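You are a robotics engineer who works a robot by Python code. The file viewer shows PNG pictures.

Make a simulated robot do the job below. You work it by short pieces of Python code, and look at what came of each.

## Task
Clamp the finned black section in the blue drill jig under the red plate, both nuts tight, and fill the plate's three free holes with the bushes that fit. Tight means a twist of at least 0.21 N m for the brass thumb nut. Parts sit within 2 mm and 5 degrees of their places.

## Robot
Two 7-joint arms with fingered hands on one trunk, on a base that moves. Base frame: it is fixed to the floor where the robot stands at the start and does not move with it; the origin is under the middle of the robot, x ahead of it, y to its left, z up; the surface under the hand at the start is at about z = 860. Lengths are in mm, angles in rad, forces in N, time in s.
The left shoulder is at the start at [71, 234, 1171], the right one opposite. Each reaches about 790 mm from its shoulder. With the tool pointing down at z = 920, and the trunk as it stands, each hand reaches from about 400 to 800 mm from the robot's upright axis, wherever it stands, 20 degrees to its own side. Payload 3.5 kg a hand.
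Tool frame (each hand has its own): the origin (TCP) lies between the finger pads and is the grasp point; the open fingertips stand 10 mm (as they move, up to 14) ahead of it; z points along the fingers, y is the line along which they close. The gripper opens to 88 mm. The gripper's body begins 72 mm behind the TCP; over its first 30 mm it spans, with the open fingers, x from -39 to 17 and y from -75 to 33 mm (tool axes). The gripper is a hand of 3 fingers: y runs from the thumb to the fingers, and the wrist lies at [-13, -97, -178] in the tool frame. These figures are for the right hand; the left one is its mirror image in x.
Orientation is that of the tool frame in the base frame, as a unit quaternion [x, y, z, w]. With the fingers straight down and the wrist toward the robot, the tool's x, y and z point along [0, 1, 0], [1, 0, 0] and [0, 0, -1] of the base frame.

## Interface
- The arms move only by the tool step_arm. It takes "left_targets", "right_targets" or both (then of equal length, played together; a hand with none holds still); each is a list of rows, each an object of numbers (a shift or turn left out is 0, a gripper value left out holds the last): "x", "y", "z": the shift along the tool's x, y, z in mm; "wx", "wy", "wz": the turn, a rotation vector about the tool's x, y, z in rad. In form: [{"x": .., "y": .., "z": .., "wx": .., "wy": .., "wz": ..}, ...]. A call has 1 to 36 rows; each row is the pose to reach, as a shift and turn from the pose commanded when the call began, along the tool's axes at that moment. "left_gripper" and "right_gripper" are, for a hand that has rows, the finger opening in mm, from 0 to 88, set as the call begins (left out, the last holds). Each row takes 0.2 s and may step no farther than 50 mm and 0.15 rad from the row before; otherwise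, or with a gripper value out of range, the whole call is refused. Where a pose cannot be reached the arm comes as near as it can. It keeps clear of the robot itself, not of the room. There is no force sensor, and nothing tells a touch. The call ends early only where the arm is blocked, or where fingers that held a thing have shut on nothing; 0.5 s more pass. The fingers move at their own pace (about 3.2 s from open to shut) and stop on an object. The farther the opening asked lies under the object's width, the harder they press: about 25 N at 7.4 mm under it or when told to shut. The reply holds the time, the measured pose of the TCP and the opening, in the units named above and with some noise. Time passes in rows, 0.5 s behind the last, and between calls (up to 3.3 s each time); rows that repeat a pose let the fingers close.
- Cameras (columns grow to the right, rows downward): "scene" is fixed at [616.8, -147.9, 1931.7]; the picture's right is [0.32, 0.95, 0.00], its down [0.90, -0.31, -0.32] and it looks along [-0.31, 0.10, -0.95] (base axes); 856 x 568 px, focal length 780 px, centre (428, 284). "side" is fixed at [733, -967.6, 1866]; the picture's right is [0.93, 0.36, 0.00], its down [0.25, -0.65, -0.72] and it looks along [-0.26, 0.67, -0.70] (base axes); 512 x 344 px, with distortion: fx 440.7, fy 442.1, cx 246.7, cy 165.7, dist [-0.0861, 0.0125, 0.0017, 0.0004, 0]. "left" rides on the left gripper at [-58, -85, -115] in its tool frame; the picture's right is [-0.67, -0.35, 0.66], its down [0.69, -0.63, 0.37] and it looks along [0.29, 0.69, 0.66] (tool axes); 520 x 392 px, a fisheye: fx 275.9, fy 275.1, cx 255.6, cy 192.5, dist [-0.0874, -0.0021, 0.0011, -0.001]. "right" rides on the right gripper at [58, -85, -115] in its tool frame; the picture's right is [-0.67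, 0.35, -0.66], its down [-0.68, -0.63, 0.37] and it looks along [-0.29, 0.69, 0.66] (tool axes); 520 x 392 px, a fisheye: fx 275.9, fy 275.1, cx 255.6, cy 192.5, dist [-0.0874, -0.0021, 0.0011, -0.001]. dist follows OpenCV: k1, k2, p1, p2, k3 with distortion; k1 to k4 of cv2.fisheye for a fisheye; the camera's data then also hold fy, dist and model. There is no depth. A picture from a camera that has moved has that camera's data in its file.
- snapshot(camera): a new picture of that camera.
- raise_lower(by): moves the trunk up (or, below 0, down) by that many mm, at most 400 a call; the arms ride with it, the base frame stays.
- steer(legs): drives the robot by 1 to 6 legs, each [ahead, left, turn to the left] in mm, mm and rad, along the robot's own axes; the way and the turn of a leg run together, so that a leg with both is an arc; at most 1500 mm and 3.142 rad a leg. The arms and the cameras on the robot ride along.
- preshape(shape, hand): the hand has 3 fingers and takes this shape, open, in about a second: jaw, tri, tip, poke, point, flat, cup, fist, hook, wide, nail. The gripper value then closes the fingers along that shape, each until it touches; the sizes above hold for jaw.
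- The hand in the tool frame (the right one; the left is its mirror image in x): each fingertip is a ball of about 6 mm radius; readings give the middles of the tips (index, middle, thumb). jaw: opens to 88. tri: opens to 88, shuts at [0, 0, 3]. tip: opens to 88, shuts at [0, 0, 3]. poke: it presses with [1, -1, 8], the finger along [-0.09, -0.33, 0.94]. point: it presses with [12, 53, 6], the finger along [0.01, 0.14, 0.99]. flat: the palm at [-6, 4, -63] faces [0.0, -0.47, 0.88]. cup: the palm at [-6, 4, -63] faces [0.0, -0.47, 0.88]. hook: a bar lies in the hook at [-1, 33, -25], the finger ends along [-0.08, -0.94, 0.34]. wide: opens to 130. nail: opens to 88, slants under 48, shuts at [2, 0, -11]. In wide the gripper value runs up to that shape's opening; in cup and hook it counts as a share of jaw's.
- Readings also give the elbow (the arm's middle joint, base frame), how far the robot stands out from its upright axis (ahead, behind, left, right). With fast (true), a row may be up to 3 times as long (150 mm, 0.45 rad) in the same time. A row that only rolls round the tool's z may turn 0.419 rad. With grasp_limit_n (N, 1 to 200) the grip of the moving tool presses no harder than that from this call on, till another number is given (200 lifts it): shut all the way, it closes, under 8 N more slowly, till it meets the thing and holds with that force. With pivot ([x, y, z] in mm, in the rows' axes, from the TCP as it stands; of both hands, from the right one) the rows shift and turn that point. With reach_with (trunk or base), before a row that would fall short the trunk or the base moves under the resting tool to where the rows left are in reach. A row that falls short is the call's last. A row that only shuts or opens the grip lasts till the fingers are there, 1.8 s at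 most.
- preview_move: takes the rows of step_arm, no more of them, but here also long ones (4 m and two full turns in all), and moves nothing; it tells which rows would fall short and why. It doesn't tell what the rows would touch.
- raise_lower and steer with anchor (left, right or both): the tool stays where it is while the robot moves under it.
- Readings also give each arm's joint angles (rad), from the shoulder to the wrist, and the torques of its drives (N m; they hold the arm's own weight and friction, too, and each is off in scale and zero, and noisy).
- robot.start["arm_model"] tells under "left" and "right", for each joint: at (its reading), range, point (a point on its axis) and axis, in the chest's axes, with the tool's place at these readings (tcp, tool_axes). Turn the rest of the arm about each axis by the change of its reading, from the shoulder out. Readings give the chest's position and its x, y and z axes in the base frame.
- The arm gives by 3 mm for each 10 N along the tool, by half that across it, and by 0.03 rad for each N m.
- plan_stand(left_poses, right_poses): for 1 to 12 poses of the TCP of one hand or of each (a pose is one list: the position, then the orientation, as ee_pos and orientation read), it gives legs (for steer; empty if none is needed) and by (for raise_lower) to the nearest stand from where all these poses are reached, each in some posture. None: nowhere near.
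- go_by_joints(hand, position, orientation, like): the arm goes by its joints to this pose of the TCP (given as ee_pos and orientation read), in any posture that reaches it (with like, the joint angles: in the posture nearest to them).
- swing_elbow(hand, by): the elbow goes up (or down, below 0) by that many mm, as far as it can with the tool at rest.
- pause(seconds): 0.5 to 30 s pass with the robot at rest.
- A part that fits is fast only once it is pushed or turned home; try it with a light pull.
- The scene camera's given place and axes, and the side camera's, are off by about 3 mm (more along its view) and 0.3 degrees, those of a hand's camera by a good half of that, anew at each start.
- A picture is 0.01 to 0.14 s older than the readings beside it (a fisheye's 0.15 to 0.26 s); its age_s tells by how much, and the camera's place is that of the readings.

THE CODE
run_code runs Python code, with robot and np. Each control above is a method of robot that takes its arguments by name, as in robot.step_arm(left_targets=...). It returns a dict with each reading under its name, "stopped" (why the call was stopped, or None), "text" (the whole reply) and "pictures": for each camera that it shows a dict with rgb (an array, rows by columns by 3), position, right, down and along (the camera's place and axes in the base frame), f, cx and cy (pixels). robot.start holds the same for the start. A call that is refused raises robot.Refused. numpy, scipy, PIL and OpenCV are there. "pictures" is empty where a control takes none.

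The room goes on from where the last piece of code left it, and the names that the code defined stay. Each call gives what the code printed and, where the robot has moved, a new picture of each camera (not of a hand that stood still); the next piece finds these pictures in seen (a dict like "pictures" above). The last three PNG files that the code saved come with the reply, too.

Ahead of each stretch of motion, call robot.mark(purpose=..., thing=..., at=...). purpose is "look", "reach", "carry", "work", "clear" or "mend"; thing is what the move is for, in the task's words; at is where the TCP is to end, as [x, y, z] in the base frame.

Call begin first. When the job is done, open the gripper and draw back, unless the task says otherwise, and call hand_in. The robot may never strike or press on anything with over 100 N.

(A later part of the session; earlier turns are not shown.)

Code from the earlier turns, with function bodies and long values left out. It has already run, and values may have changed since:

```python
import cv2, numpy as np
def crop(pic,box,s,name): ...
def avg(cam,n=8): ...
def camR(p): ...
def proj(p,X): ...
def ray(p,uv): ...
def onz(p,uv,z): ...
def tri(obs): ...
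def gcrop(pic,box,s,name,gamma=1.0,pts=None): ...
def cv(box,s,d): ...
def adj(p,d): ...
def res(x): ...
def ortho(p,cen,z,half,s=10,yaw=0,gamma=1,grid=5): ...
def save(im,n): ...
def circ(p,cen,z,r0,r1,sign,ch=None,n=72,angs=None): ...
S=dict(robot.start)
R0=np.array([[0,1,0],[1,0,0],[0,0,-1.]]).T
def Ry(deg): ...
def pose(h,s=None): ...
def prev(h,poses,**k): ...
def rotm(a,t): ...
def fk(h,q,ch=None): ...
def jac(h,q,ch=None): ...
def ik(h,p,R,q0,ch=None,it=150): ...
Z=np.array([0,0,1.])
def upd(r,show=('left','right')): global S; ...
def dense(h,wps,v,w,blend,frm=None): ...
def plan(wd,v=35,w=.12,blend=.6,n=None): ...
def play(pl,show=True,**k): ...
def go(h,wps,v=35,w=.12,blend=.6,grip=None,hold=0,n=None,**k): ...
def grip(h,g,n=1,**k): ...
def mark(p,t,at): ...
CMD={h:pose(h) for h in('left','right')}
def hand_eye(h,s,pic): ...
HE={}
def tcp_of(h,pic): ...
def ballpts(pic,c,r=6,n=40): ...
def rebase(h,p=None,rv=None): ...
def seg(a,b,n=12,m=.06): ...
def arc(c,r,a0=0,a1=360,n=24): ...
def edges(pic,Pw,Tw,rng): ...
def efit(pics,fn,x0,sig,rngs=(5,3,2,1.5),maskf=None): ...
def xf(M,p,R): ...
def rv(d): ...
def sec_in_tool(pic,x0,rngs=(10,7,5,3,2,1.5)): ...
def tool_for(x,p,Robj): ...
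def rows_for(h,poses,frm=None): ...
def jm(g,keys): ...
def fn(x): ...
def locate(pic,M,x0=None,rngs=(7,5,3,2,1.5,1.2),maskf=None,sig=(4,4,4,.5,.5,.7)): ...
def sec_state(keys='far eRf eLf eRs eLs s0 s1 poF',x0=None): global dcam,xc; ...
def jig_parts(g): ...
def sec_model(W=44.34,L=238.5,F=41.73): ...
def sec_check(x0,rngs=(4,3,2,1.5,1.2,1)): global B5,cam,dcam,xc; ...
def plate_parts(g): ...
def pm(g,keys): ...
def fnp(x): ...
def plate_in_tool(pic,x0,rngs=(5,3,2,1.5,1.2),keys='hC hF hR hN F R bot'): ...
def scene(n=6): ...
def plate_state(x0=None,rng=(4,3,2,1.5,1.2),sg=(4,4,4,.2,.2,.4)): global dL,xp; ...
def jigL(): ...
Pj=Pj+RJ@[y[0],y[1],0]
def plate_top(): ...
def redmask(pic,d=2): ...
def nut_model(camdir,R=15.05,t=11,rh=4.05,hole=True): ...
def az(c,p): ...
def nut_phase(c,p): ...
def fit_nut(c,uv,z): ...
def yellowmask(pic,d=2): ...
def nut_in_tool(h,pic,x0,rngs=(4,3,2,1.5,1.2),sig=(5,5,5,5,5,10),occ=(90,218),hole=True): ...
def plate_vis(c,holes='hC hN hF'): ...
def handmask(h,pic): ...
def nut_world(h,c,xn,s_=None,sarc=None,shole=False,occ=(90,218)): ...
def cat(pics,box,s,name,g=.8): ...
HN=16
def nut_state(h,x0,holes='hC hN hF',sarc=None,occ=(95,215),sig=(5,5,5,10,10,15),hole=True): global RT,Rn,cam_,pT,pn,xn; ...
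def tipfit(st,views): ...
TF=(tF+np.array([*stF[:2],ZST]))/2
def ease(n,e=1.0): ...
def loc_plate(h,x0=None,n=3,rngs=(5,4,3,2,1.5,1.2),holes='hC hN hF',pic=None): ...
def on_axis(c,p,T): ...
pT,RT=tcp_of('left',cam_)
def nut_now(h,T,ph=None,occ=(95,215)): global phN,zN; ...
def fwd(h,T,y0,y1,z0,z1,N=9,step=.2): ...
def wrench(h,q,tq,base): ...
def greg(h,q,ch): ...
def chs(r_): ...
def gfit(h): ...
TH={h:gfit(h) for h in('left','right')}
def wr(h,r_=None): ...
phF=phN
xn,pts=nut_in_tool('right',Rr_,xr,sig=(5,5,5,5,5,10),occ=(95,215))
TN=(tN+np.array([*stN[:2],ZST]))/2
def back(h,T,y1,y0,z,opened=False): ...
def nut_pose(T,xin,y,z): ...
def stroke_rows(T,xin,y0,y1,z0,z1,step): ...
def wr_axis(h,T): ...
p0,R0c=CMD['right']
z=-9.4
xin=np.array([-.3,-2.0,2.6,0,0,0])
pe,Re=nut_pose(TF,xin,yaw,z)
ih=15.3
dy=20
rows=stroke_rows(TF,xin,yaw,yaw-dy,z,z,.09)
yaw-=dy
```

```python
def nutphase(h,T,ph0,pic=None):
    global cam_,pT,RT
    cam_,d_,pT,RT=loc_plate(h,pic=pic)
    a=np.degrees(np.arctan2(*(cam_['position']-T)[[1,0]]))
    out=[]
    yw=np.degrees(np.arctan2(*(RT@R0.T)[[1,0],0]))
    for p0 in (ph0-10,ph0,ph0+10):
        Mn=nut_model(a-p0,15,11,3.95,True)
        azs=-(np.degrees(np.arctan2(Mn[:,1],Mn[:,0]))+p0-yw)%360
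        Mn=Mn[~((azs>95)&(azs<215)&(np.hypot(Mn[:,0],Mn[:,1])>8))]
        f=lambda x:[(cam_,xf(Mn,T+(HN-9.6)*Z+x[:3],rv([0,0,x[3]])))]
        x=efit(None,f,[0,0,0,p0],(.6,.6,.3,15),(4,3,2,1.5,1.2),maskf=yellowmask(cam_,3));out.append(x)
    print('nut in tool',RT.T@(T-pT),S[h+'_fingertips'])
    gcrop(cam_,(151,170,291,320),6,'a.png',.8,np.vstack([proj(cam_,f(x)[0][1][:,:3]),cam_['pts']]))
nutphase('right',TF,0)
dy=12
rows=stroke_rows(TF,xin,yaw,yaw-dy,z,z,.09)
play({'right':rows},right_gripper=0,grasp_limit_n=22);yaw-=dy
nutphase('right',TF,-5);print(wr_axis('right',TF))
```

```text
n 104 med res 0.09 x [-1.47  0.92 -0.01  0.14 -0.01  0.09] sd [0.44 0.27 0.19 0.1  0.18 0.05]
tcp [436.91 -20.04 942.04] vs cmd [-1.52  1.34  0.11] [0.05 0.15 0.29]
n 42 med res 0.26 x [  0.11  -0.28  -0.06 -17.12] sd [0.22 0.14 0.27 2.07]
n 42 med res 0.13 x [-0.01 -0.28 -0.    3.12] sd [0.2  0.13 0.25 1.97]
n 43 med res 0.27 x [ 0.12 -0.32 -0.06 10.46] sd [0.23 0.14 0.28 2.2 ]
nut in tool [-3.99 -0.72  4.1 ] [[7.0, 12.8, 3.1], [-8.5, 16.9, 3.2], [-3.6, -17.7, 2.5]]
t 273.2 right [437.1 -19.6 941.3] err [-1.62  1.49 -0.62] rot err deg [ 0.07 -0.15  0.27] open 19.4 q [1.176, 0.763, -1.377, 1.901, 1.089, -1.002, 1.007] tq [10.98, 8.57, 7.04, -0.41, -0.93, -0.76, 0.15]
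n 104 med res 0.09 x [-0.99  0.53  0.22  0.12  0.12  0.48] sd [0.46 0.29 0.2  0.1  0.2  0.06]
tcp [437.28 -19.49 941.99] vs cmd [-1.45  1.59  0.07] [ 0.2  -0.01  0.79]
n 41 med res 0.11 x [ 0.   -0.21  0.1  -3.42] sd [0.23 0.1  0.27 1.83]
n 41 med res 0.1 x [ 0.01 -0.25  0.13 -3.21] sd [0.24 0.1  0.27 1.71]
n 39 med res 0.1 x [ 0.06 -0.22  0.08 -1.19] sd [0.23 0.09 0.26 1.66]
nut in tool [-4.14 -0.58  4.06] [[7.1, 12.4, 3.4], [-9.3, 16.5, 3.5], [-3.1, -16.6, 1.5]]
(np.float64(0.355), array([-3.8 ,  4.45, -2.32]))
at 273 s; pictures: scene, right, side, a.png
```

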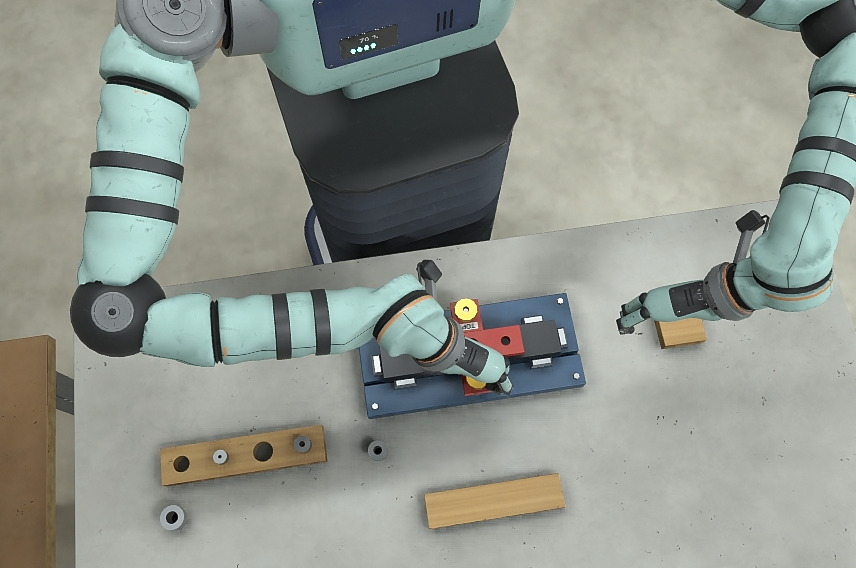

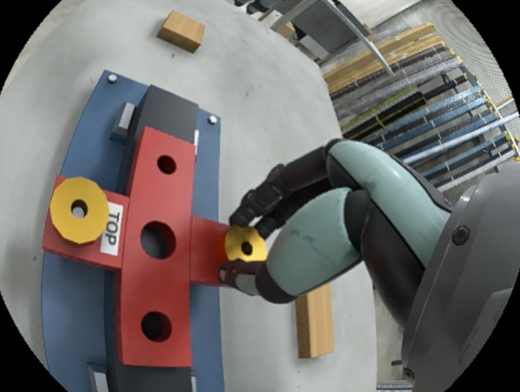

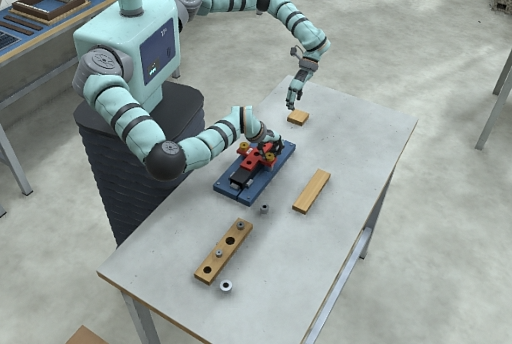

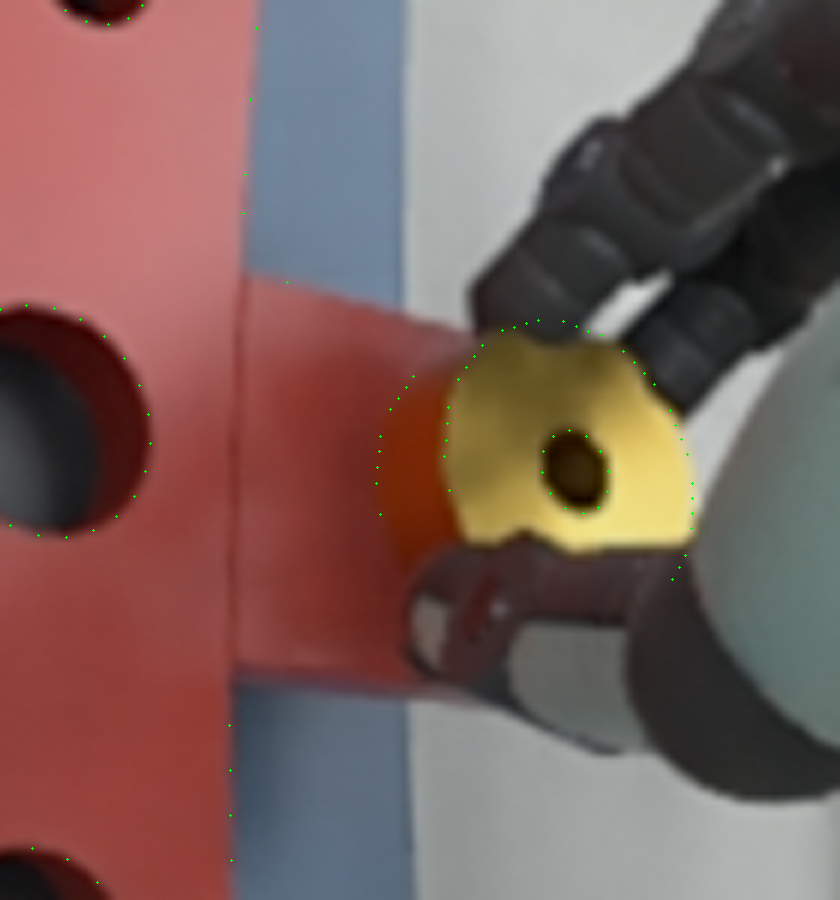

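```python
B3=np.array([479.1,-173.4,888.3]);B2=np.array([440.5,-264.5,895.7]);B1=np.array([421.3,-370.5,895.4])
xb=np.array([-.5,-2.2,2.0,0,0,0])
def bpose(top,y,x=None): return tool_for(xb if x is None else x,top,rv([0,0,y]))
p0,R0_=CMD['right']
pa,Ra=bpose(B3+20*Z,80)
pl=plan({'right':[(p0+26*Z,R0_,12),(np.array([456,-85,966.]),Ry(62),35),(pa+8*Z,Ra,35),(pa,Ra,15)]},35,.12,.6)
print(len(pl['right']));print(np.array([q[0] for q in pl['right']]));print(prev('right',pl['right'])['text'][:400])
```

```text
11
[[ 438.72  -21.09  942.62]
 [ 438.72  -21.09  948.1 ]
 [ 438.94  -21.88  958.64]
 [ 441.83  -32.6   965.98]
 [ 449.01  -59.2   966.45]
 [ 456.73  -88.73  960.81]
 [ 463.91 -117.96  946.46]
 [ 470.76 -146.44  929.48]
 [ 475.74 -167.2   914.25]
 [ 476.98 -172.37  907.13]
 [ 477.02 -172.53  906.3 ]]
every row is in reach
right fingertips at the last pose, as now bent (base frame): [[472.0, -159.0, 903.0], [490.0, -157.0, 903.0], [477.0, -189.0, 904.0]]
at 273 s; pictures: scene, side
```

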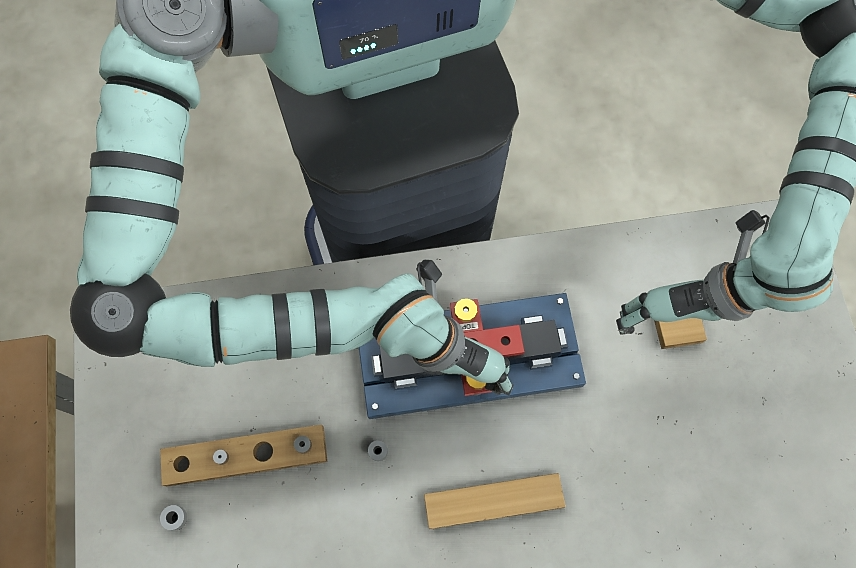

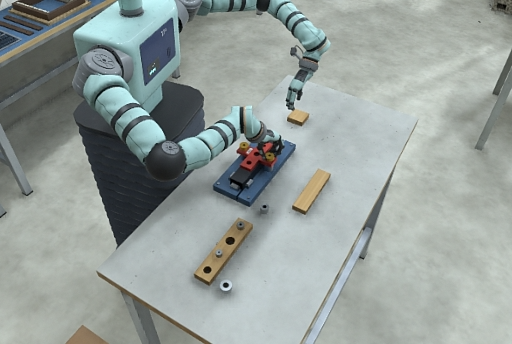

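```python
mark('clear','far brass thumb nut',p0)
grip('right',40,1)
mark('reach','large bush (for the middle hole)',bpose(B3,80)[0])
pl['right']+=[pl['right'][-1]]
play(pl)
pic=avg('right',6)[0];print(tcp_of('right',pic)[0],CMD['right'][0])
def bush_model(rh,rb,rs,hh,hs,az,parts='top bore hb sb sil'):
    out=[]
    if 'top' in parts: out.append(arc((0,0,0),rh,0,360,36))
    if 'bore' in parts: out.append(arc((0,0,0),rb,0,360,20))
    if 'hb' in parts: out.append(arc((0,0,-hh),rh,az-80,az+80,14))
    if 'sb' in parts: out.append(arc((0,0,-hh-hs),rs,az-80,az+80,14))
    if 'sil' in parts:
        for s_ in(-1,1):
            a=np.radians(az+s_*84);c=np.array([np.cos(a),np.sin(a),0])
            out.append(seg(c*rh,c*rh-hh*Z,5,.15))
    return np.vstack(out)
az=np.degrees(np.arctan2(*(pic['position']-B3)[[1,0]]))
M=xf(bush_model(12.85,5.5,10,13,12,az),B3,np.eye(3))
gcrop(pic,(140,180,290,330),6,'a.png',.8,proj(pic,M[:,:3]))
gcrop(pic,(140,180,290,330),6,'b.png',.7)
```

```text
t 274.5 right [438.5 -21.5 942.1] err [-0.22 -0.41  0.18] rot err deg [-0.08 -0.21 -0.2 ] open 40.7 q [1.176, 0.764, -1.375, 1.901, 1.087, -1.011, 1.018] tq [9.75, 4.54, 5.96, 1.26, -0.12, 0.18, 0.02]
[[5.4, 26.0, 3.5], [-9.7, 26.3, 2.5], [-1.2, -26.2, 1.7]]
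t 277.8 right [ 477.  -171.3  906.3] err [-0.02  1.23  0.  ] rot err deg [ 0.1  -0.12 -0.33] open 40.6 q [1.028, 0.993, -1.272, 1.541, 2.105, -0.895, -0.679] tq [10.01, 7.26, 5.86, 0.94, 0.23, 0.24, 0.03]
[ 475.32 -172.49  906.96] [ 477.02 -172.53  906.3 ]
at 278 s; pictures: scene, right, side, a.png, b.png
```

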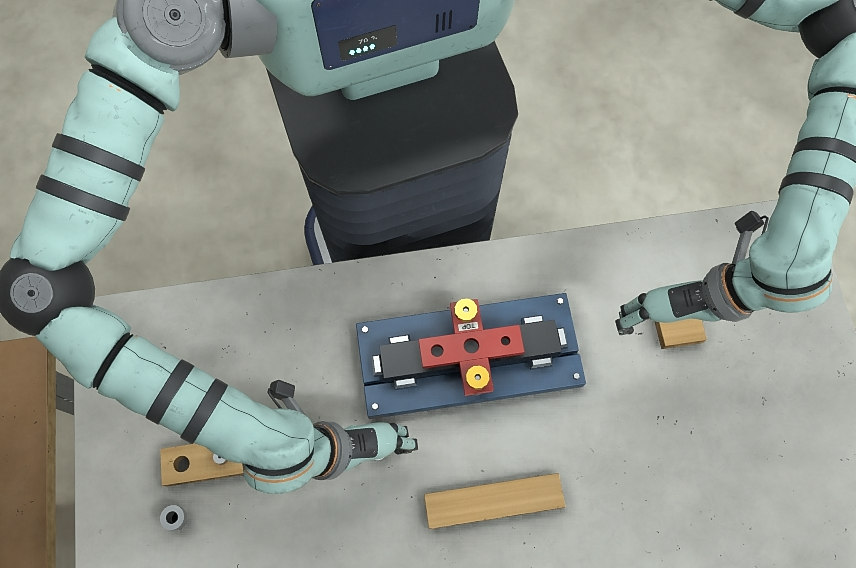

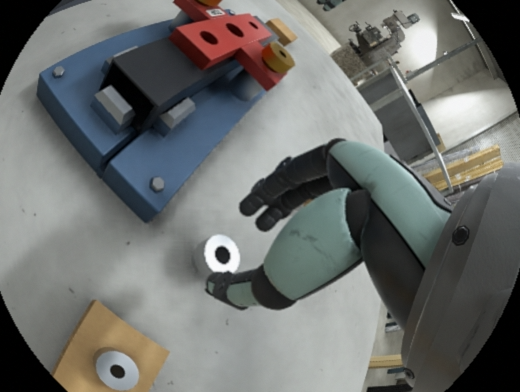

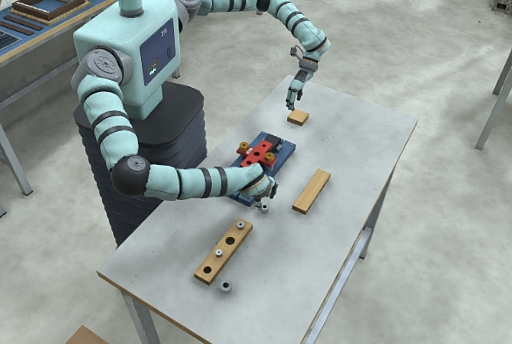

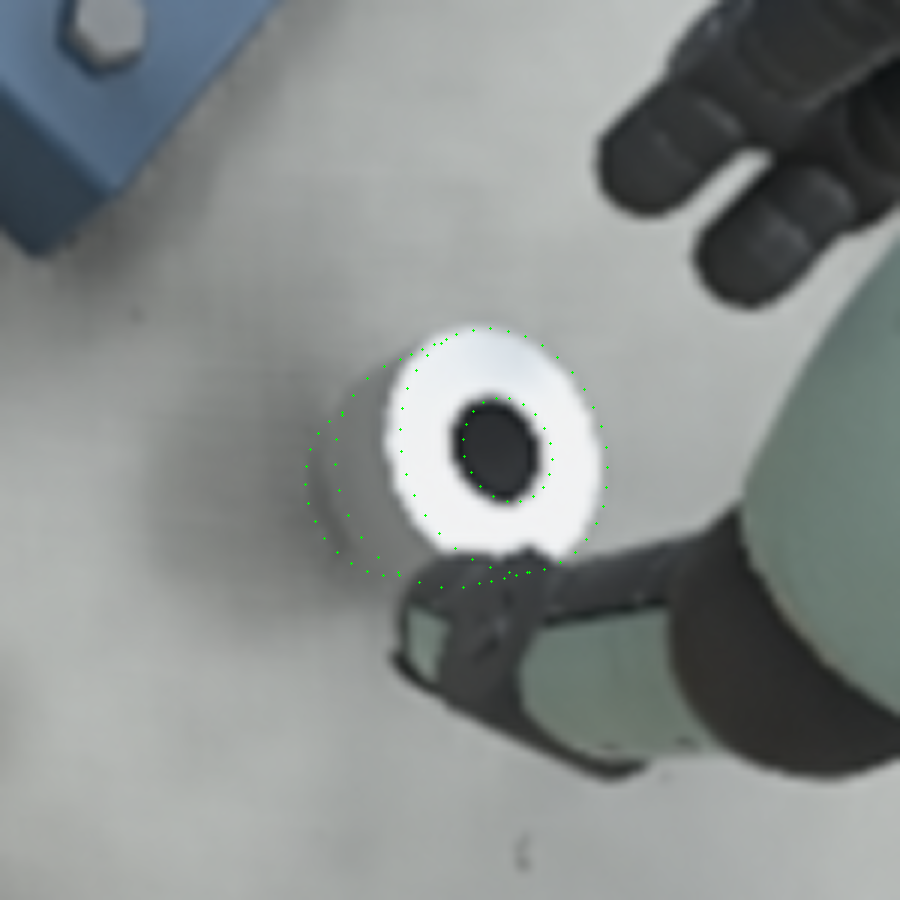

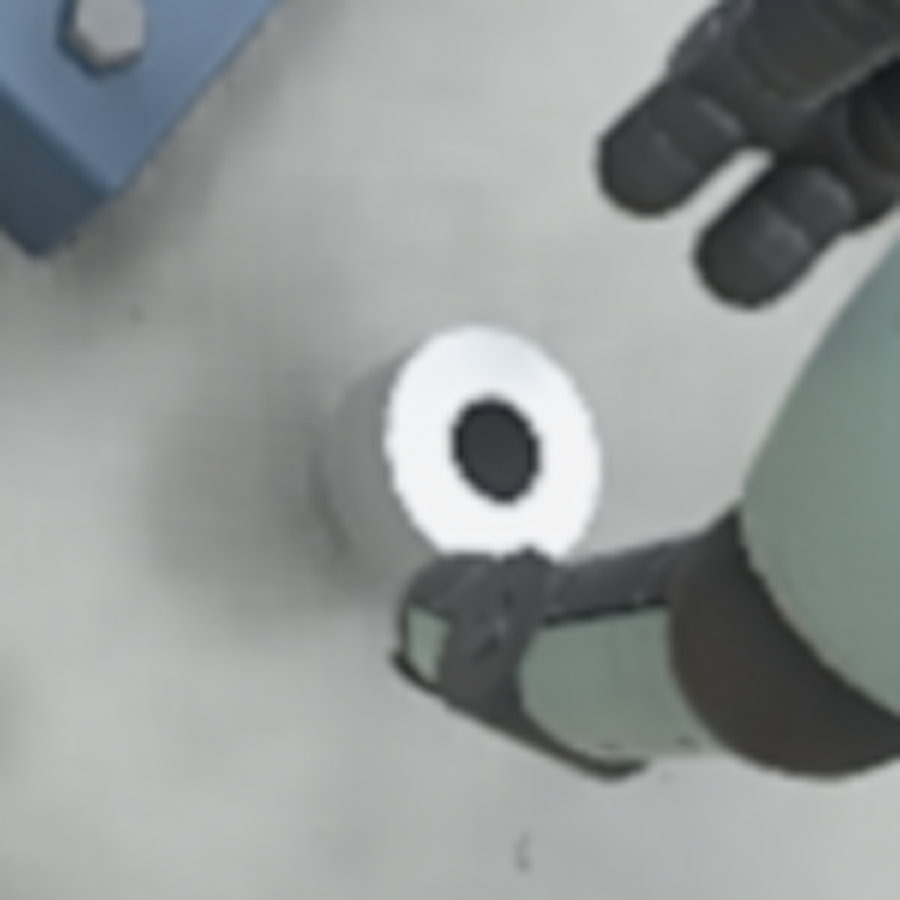

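```python
pic=avg('right',12)[0]
Rr=camR(pic)@HE['right'][1].T
pic['position']=.5*pic['position']+.5*(CMD['right'][0]+Rr@HE['right'][0])
Mp=plate_vis(pic)
uvp=proj(pic,Mp[:,:3]);Mp=Mp[redmask(pic)(uvp)&(uvp[:,1]>4)]
def topm(rh,rb): return np.vstack([arc((0,0,0),rh,0,360,40),arc((0,0,0),rb,0,360,20)])
k3=proj(pic,xf(topm(12.85,5.5),B3,np.eye(3))[:,:3])[:,1]<268
def f(x):
    c=adj(pic,np.r_[x[:3],np.radians(x[3:6])])
    return [(c,np.vstack([Mp,xf(topm(x[12],x[13])[k3],B3+x[6:9],np.eye(3)),xf(topm(x[14],x[15]),B2+x[9:12],np.eye(3))]))]
x=efit(None,f,[0]*12+[12.85,5.5,11,3.65],[1.5,1.5,1.5,.2,.2,.2,.4,.4,.7,.4,.4,.7,1,1,1,1],(4,3,2,1.5,1.2))
c,M=f(x)[0];pT,RT=tcp_of('right',c);print(pT,pT-CMD['right'][0],'bush rel',B3+x[6:9]-pT)
gcrop(c,(40,0,320,392),3,'a.png',.8,proj(c,M[:,:3]))
a=c['f32'][220:290,180:250];a=cv2.resize(a,None,fx=12,fy=12,interpolation=cv2.INTER_CUBIC);save(np.clip((a-60)/100*255,0,255).astype(np.uint8),'b.png')
gcrop(c,(80,335,155,392),12,'c.png',.8)
cB3=c;xB3=x
```

```text
n 220 med res 0.09 x [ 0.14  0.18  0.41  0.09  0.03 -0.04  0.   -0.2  -0.29  0.57  0.08  0.12 13.    5.54 10.95  3.74] sd [0.45 0.23 0.28 0.06 0.12 0.09 0.31 0.32 0.59 0.43 0.29 0.72 0.08 0.06 0.07 0.04]
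[ 476.3  -172.2   907.12] [-0.72  0.33  0.82] bush rel [  2.8   -1.41 -19.11]
at 278 s; pictures: a.png, b.png, c.png
```

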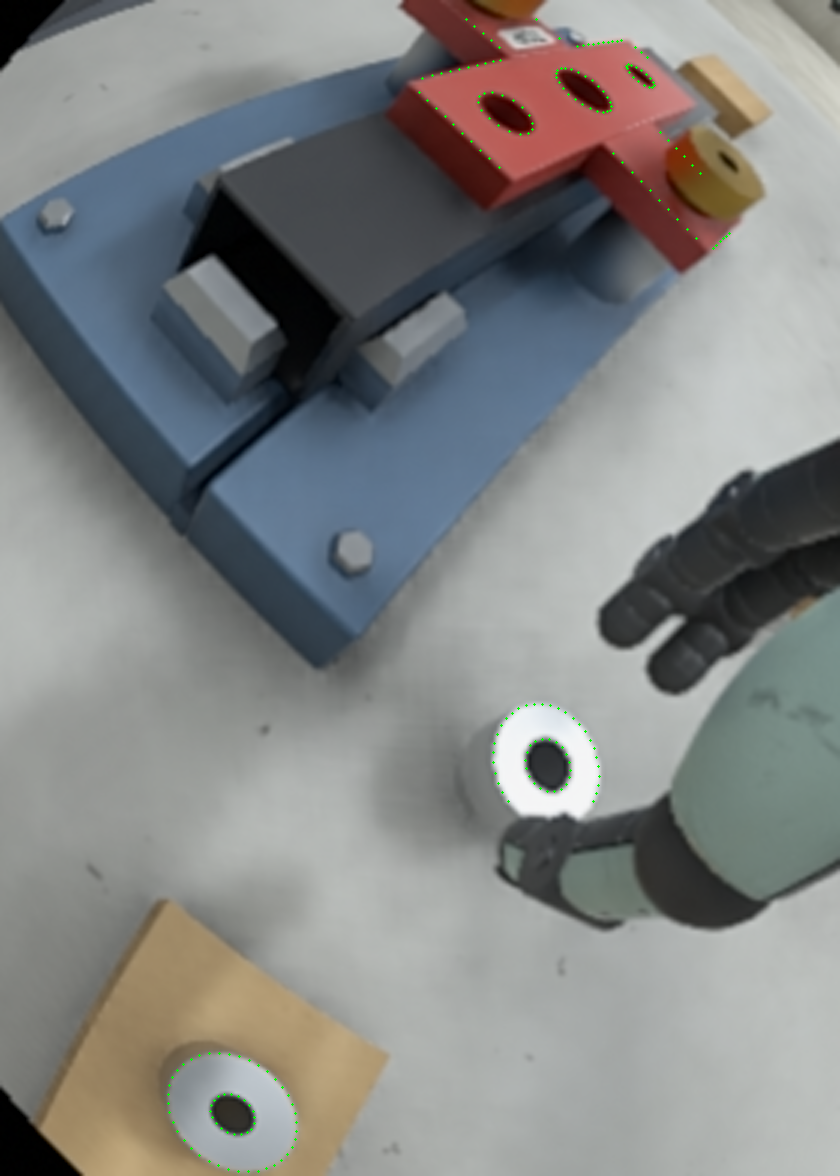

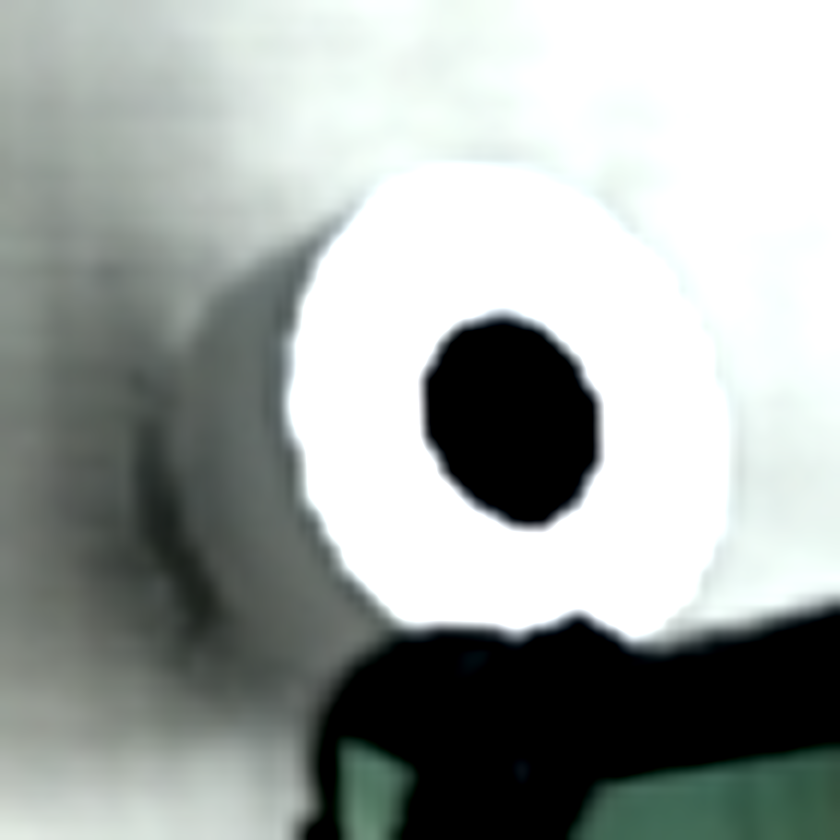

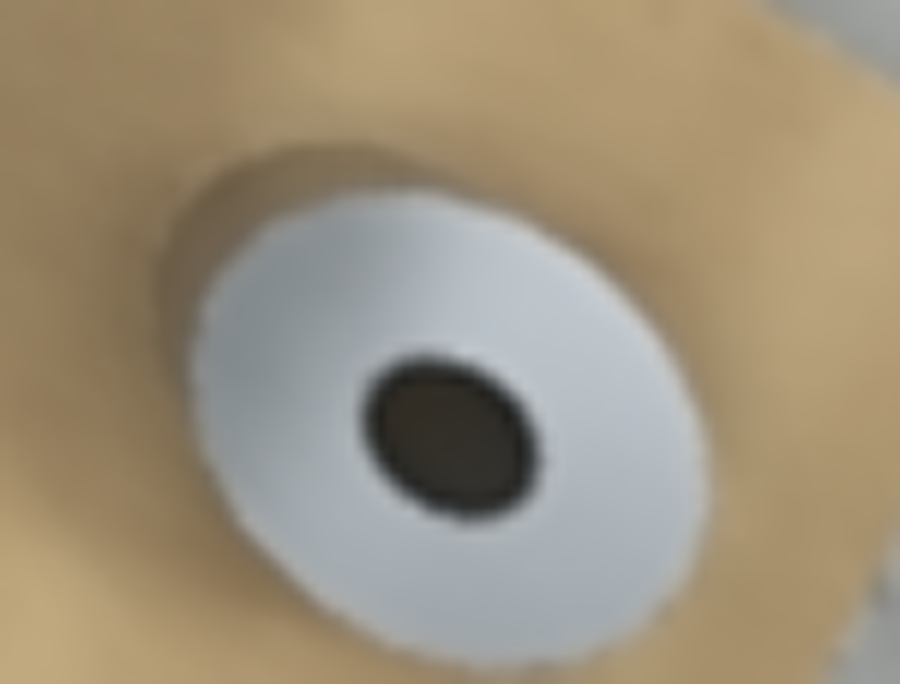

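```python
B3=B3+xB3[6:9];B2=B2+xB3[9:12]*.6
CMD['right']=(.7*pT+.3*CMD['right'][0],CMD['right'][1])
go('right',[bpose(B3,80)],v=10,hold=1)
def bush_in_tool(pic,x0,dims,sig=(3,3,3,.01,.01),parts='top bore hb',occ=(100,215),name='a.png',rngs=(3,2,1.5,1.2),focc=True):
    rh,rb,rs,hh,hs=dims
    p,R=tcp_of('right',pic);Rb=R@R0.T;a=np.degrees(np.arctan2(HE['right'][0][0],HE['right'][0][1]))
    M=bush_model(rh,rb,rs,hh,hs,a,parts)
    azs=(-np.degrees(np.arctan2(M[:,1],M[:,0])))%360;rad=np.hypot(M[:,0],M[:,1])
    lim=np.where(M[:,2]<-1,occ[1]+3,occ[1]-15)
    bad=(azs>occ[0])&(azs<lim)&(rad>rb+.5)
    if focc: bad|=((azs>320)|(azs<40))&(rad>rb+.5)
    M=M[~bad]
    f=lambda x:[(pic,xf(M,p+Rb@x[:3],Rb@rv([x[3],x[4],0])))]
    x=efit(None,f,x0[:5],sig,rngs)
    if name:gcrop(pic,(175,200,285,300),8,name,.8,proj(pic,f(x)[0][1][:,:3]))
    return np.r_[x,0]
D3=(13,5.52,10,13,12)
pic0=avg('right',10)[0]
x0=bush_in_tool(pic0,xb,D3,parts='top bore',focc=False)
gcrop(pic0,(175,200,285,300),8,'b.png',.7)
print(tcp_of('right',pic0)[0]-CMD['right'][0])
```

```text
t 279.3 right [ 478.3 -171.4  886.6] err [1.28 1.33 0.59] rot err deg [ 0.11 -0.01 -0.33] open 40.6 q [0.991, 0.958, -1.267, 1.494, 2.093, -0.88, -0.723] tq [10.16, 8.09, 5.66, 1.12, 0.2, 0.22, 0.06]
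n 47 med res 0.09 x [-1.52 -2.94  1.31  0.   -0.  ] sd [0.3  0.19 0.39 0.01 0.01]
[-1.78 -1.36 -0.54]
at 279 s; pictures: scene, right, side, a.png, b.png
```

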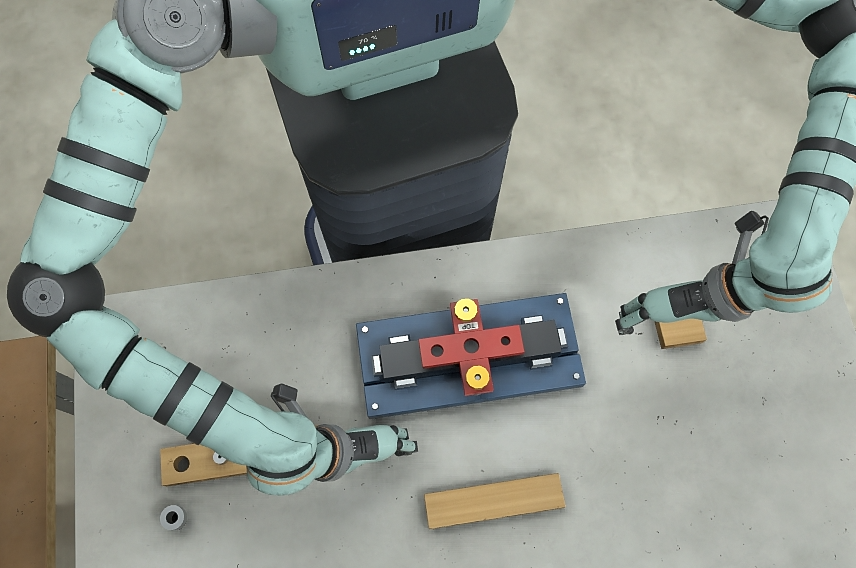

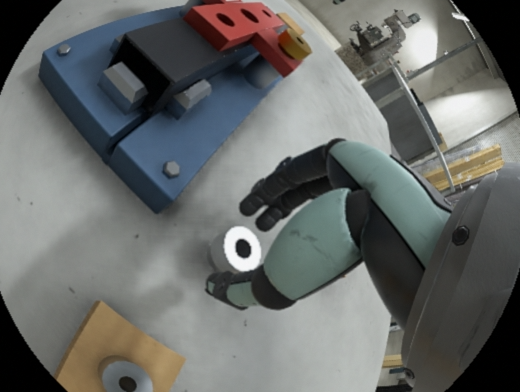

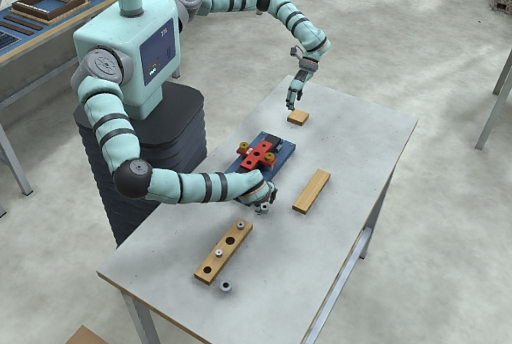

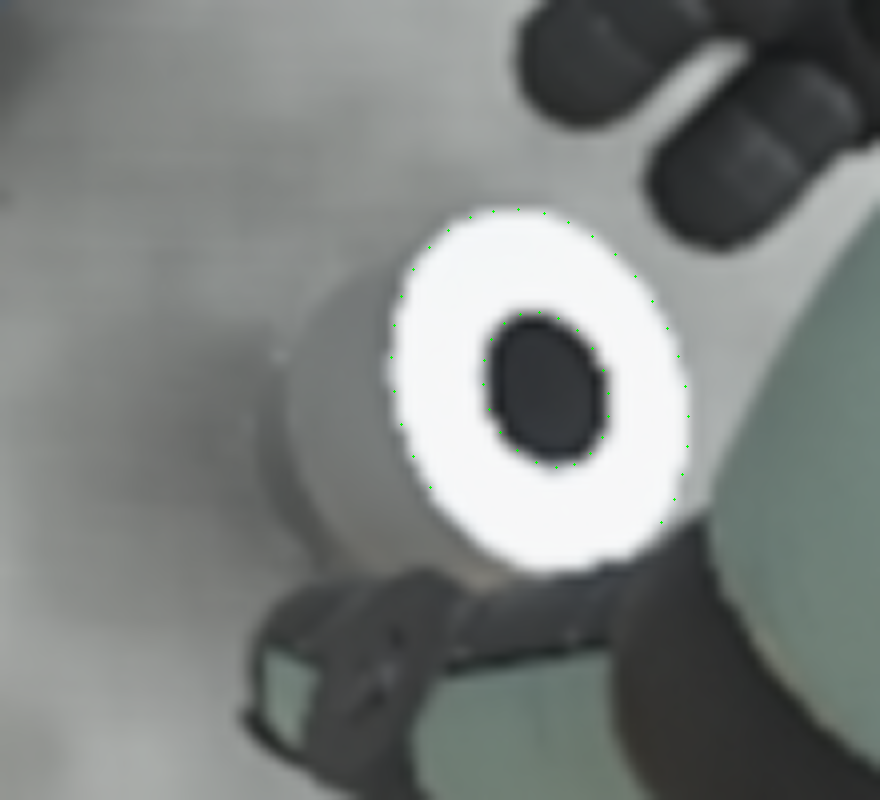

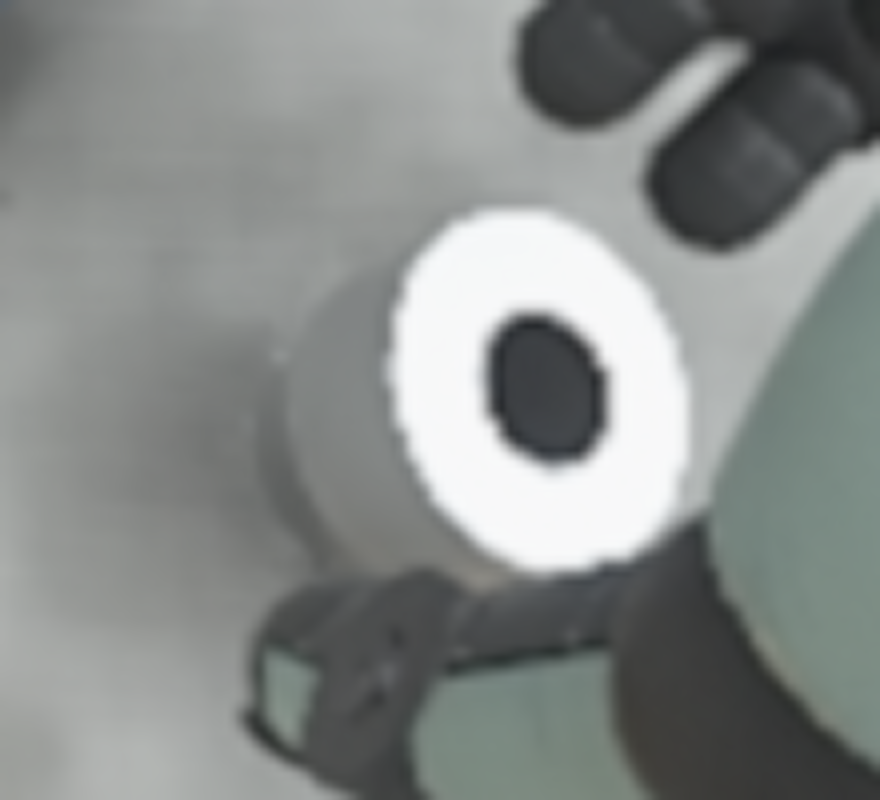

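```python
pic=dict(pic0);Rr=camR(pic)@HE['right'][1].T
pic['position']=CMD['right'][0]+Rr@HE['right'][0]
Mp=plate_vis(pic);uvp=proj(pic,Mp[:,:3]);Mp=Mp[redmask(pic)(uvp)&(uvp[:,1]>4)]
k3=proj(pic,xf(topm(13,5.5),B3,np.eye(3))[:,:3])[:,1]<266
az=np.degrees(np.arctan2(*(pic['position']-B3)[[1,0]]));az2=np.degrees(np.arctan2(*(pic['position']-B2)[[1,0]]))
def f(x):
    c=adj(pic,np.r_[x[:3],np.radians(x[3:6])])
    m3=np.vstack([topm(x[12],x[13])[k3],arc((0,0,-x[16]),x[12],az-75,az+15,14),arc((0,0,-x[17]),10,az-40,az+25,10)])
    m2=np.vstack([topm(x[14],x[15]),arc((0,0,-x[18]),x[14],az2-50,az2+50,14)])
    return [(c,np.vstack([Mp,xf(m3,B3+x[6:9],np.eye(3)),xf(m2,B2+x[9:12],np.eye(3))]))]
x=efit(None,f,[0]*12+[13,5.5,11,3.7,14,25,14],[1.,1.,1.,.2,.2,.2,.3,.3,.5,.3,.3,.6,1,1,1,1,3,3,3],(4,3,2,1.5,1.2))
c,M=f(x)[0];pT,RT=tcp_of('right',c);print(pT,pT-CMD['right'][0],'bush in tool',R0@RT.T@(B3+x[6:9]-pT))
gcrop(c,(175,200,285,300),8,'a.png',.8,proj(c,M[:,:3]));gcrop(c,(80,335,175,392),10,'c.png',.8,proj(c,M[:,:3]))
a=c['f32'][220:290,190:260];a=cv2.resize(a,None,fx=12,fy=12,interpolation=cv2.INTER_CUBIC);save(np.clip((a-70)/80*255,0,255).astype(np.uint8),'b.png')
```

```text
n 221 med res 0.1 x [-0.61  0.95  0.84  0.06 -0.02  0.01  0.09 -0.03  0.1   0.09 -0.15  0.23 13.05  5.53 10.94  3.84 12.8  22.25 12.91] sd [0.38 0.25 0.26 0.06 0.12 0.08 0.25 0.23 0.36 0.28 0.3  0.66 0.06 0.06 0.08 0.05 0.15 0.19 0.27]
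[ 476.43 -171.65  886.95] [-0.59  1.08  0.94] bush in tool [-1.45 -3.07  1.15]
at 279 s; pictures: a.png, c.png, b.png
```

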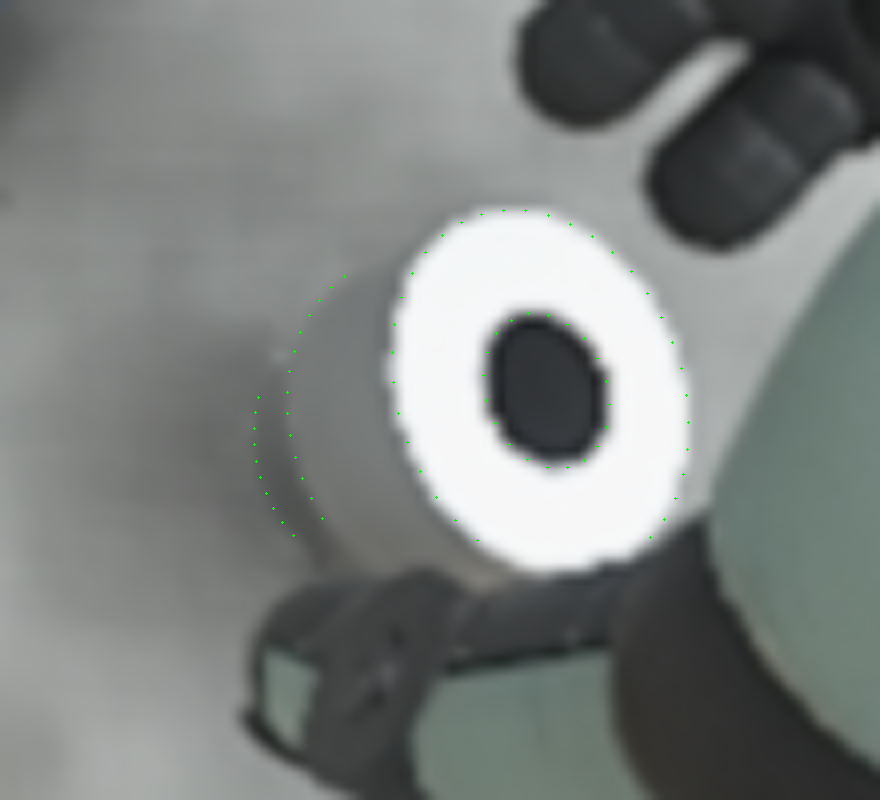

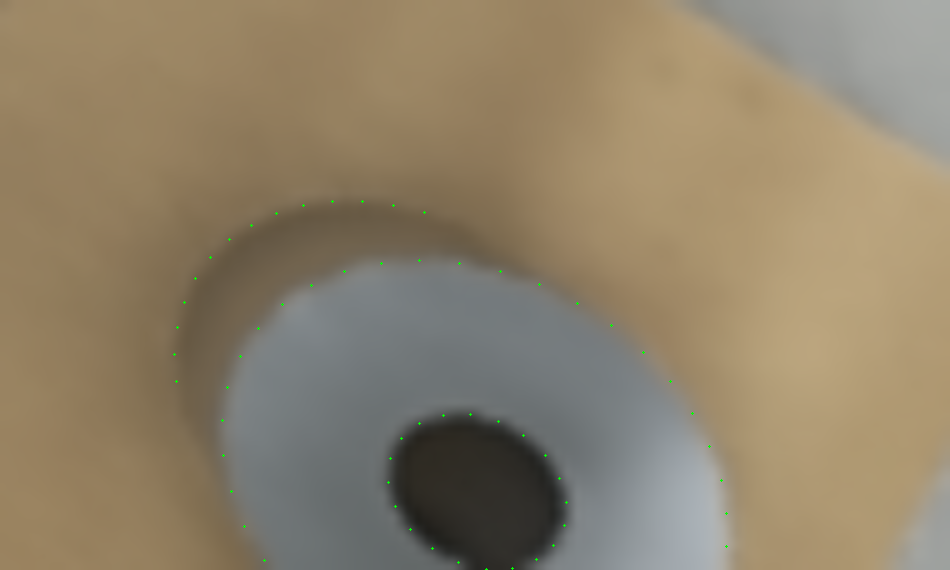

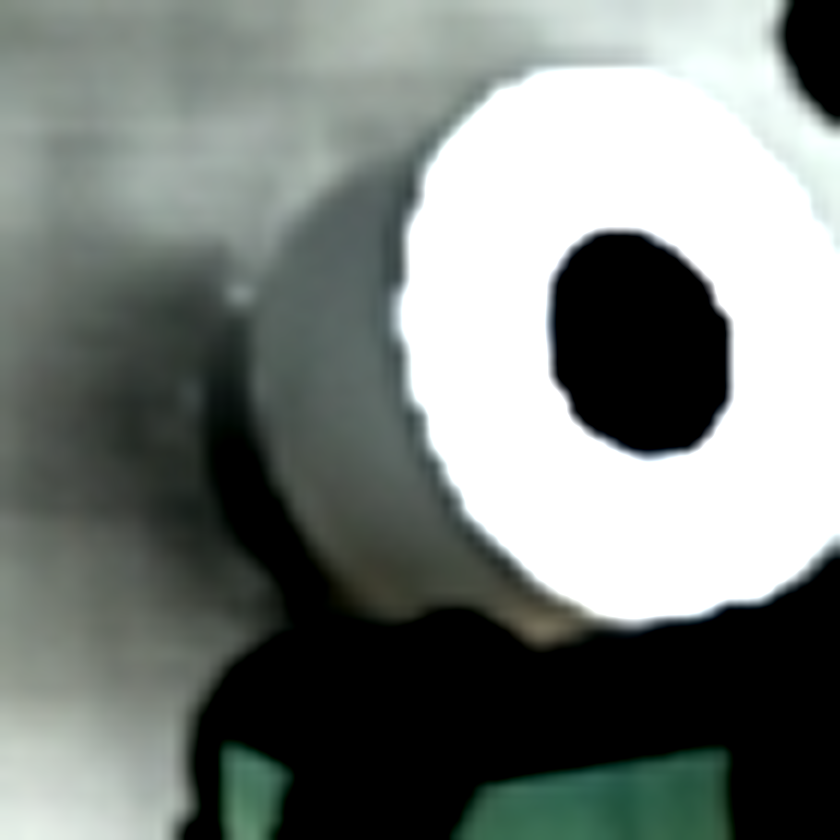

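```python
B3=B3+x[6:9];B2=B2+x[9:12]
CMD['right']=(pT.copy(),CMD['right'][1])
play({'right':[bpose(B3,80)]*6},right_gripper=0,grasp_limit_n=7);print(S['right_fingertips'])
D3=(13.05,5.53,10,12.8,9.45)
pic1=avg('right',10)[0]
x1=bush_in_tool(pic1,xb,D3,sig=(3,3,1,3,3),parts='top bore hb')
gcrop(pic1,(175,200,285,300),8,'b.png',.7)
```

```text
t 281.0 right [ 477.  -173.1  884.7] err [-0.11 -0.35 -1.4 ] rot err deg [ 0.1  -0.12 -0.33] open 19.0 q [0.99, 0.956, -1.265, 1.489, 2.096, -0.881, -0.728] tq [10.03, 8.15, 5.7, 1.27, 0.22, 0.21, 0.06]
[[5.0, 14.0, 2.8], [-10.0, 15.4, 2.5], [-0.4, -16.0, 1.9]]
n 44 med res 0.1 x [-0.97 -2.56  1.66  0.53  0.37] sd [0.33 0.22 0.45 0.57 0.7 ]
at 281 s; pictures: scene, right, side, a.png, b.png
```

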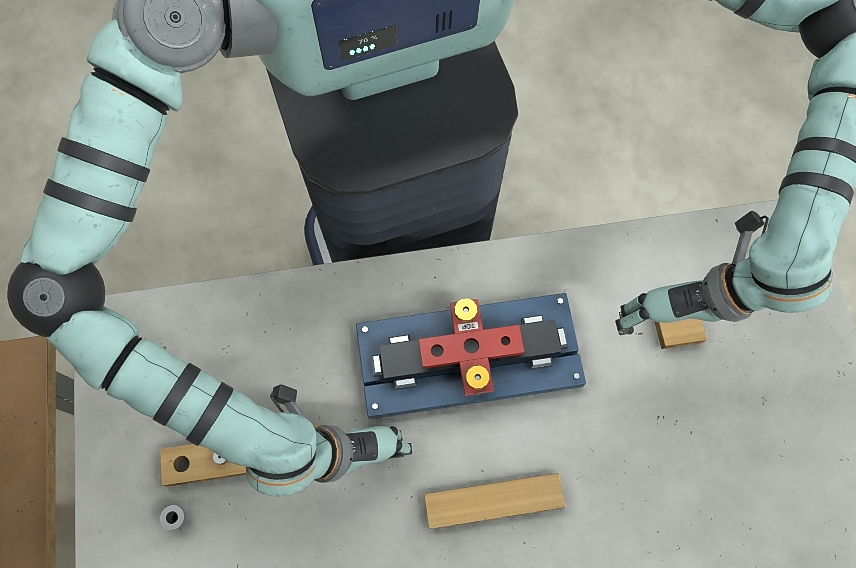

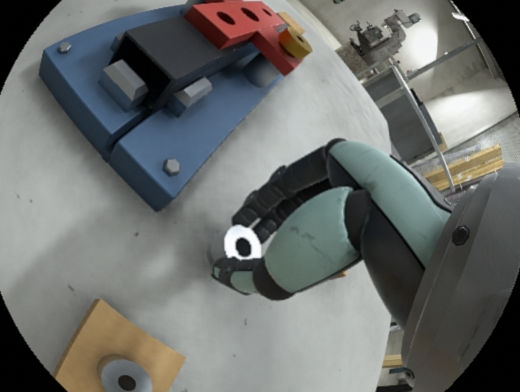

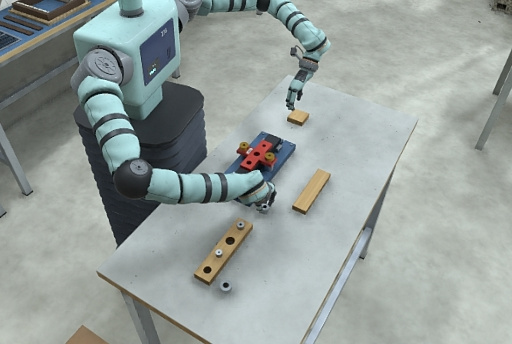

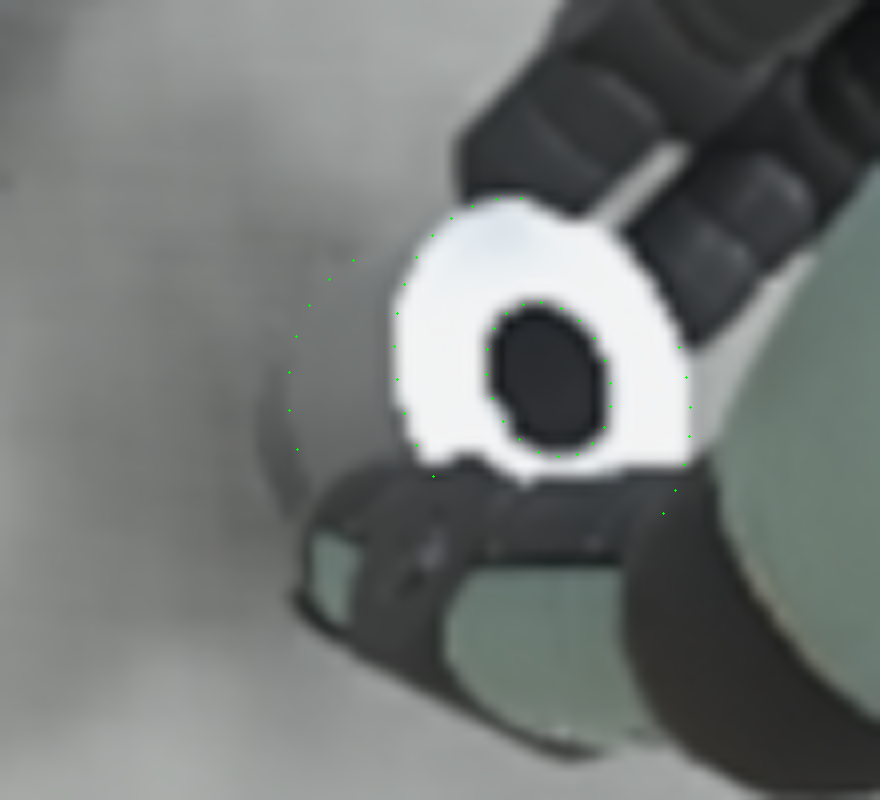

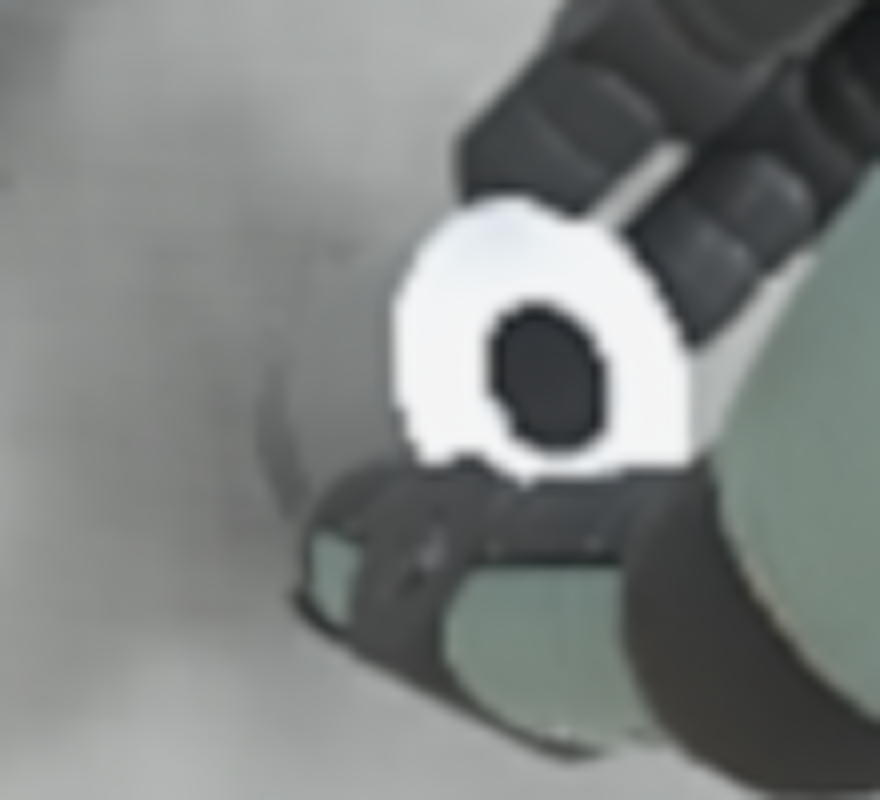

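```python
xh=np.array([-.97,-2.56,1.66,0,0,0])
HC=Pj.copy()
mark('carry','large bush into the middle hole',bpose(HC+12.9*Z,80,xh)[0])
p0=CMD['right'][0];pa,Ra=bpose(HC+29*Z,80,xh)
go('right',[(p0+30*Z,Ra,14),(np.array([415,-100,968.]),Ra,30),(pa+14*Z,Ra,28),(pa,Ra,8)],hold=1)
pic2=avg('right',10)[0]
x2=bush_in_tool(pic2,xh,D3,sig=(3,3,.5,3,3),parts='top bore hb sb')
cam_,d_,pT,RT=loc_plate('right',holes='hN hF',pic=pic2)
gcrop(cam_,(100,100,340,392),3,'b.png',.8,cam_['pts'])
gcrop(pic2,(175,200,285,300),8,'c.png',.7)
```

```text
t 284.2 right [394.  -13.4 955. ] err [ 1.23 -0.47 -0.9 ] rot err deg [0.01 0.11 0.13] open 17.9 q [1.264, 0.812, -1.44, 1.908, 1.553, -0.799, 0.175] tq [9.66, 4.18, 6.12, 1.3, -0.02, 0.41, 0.06]
n 52 med res 0.1 x [-0.55 -3.11  1.28  1.91  1.01] sd [0.28 0.17 0.38 0.33 0.52]
n 46 med res 0.09 x [ 0.87 -0.09 -2.17  0.26 -0.51 -0.35] sd [1.21 0.53 0.37 0.17 0.42 0.17]
tcp [395.09 -12.91 954.67] vs cmd [ 2.31  0.02 -1.22] [ 0.28 -0.41 -0.29]
at 284 s; pictures: scene, right, side, a.png, b.png, c.png
```

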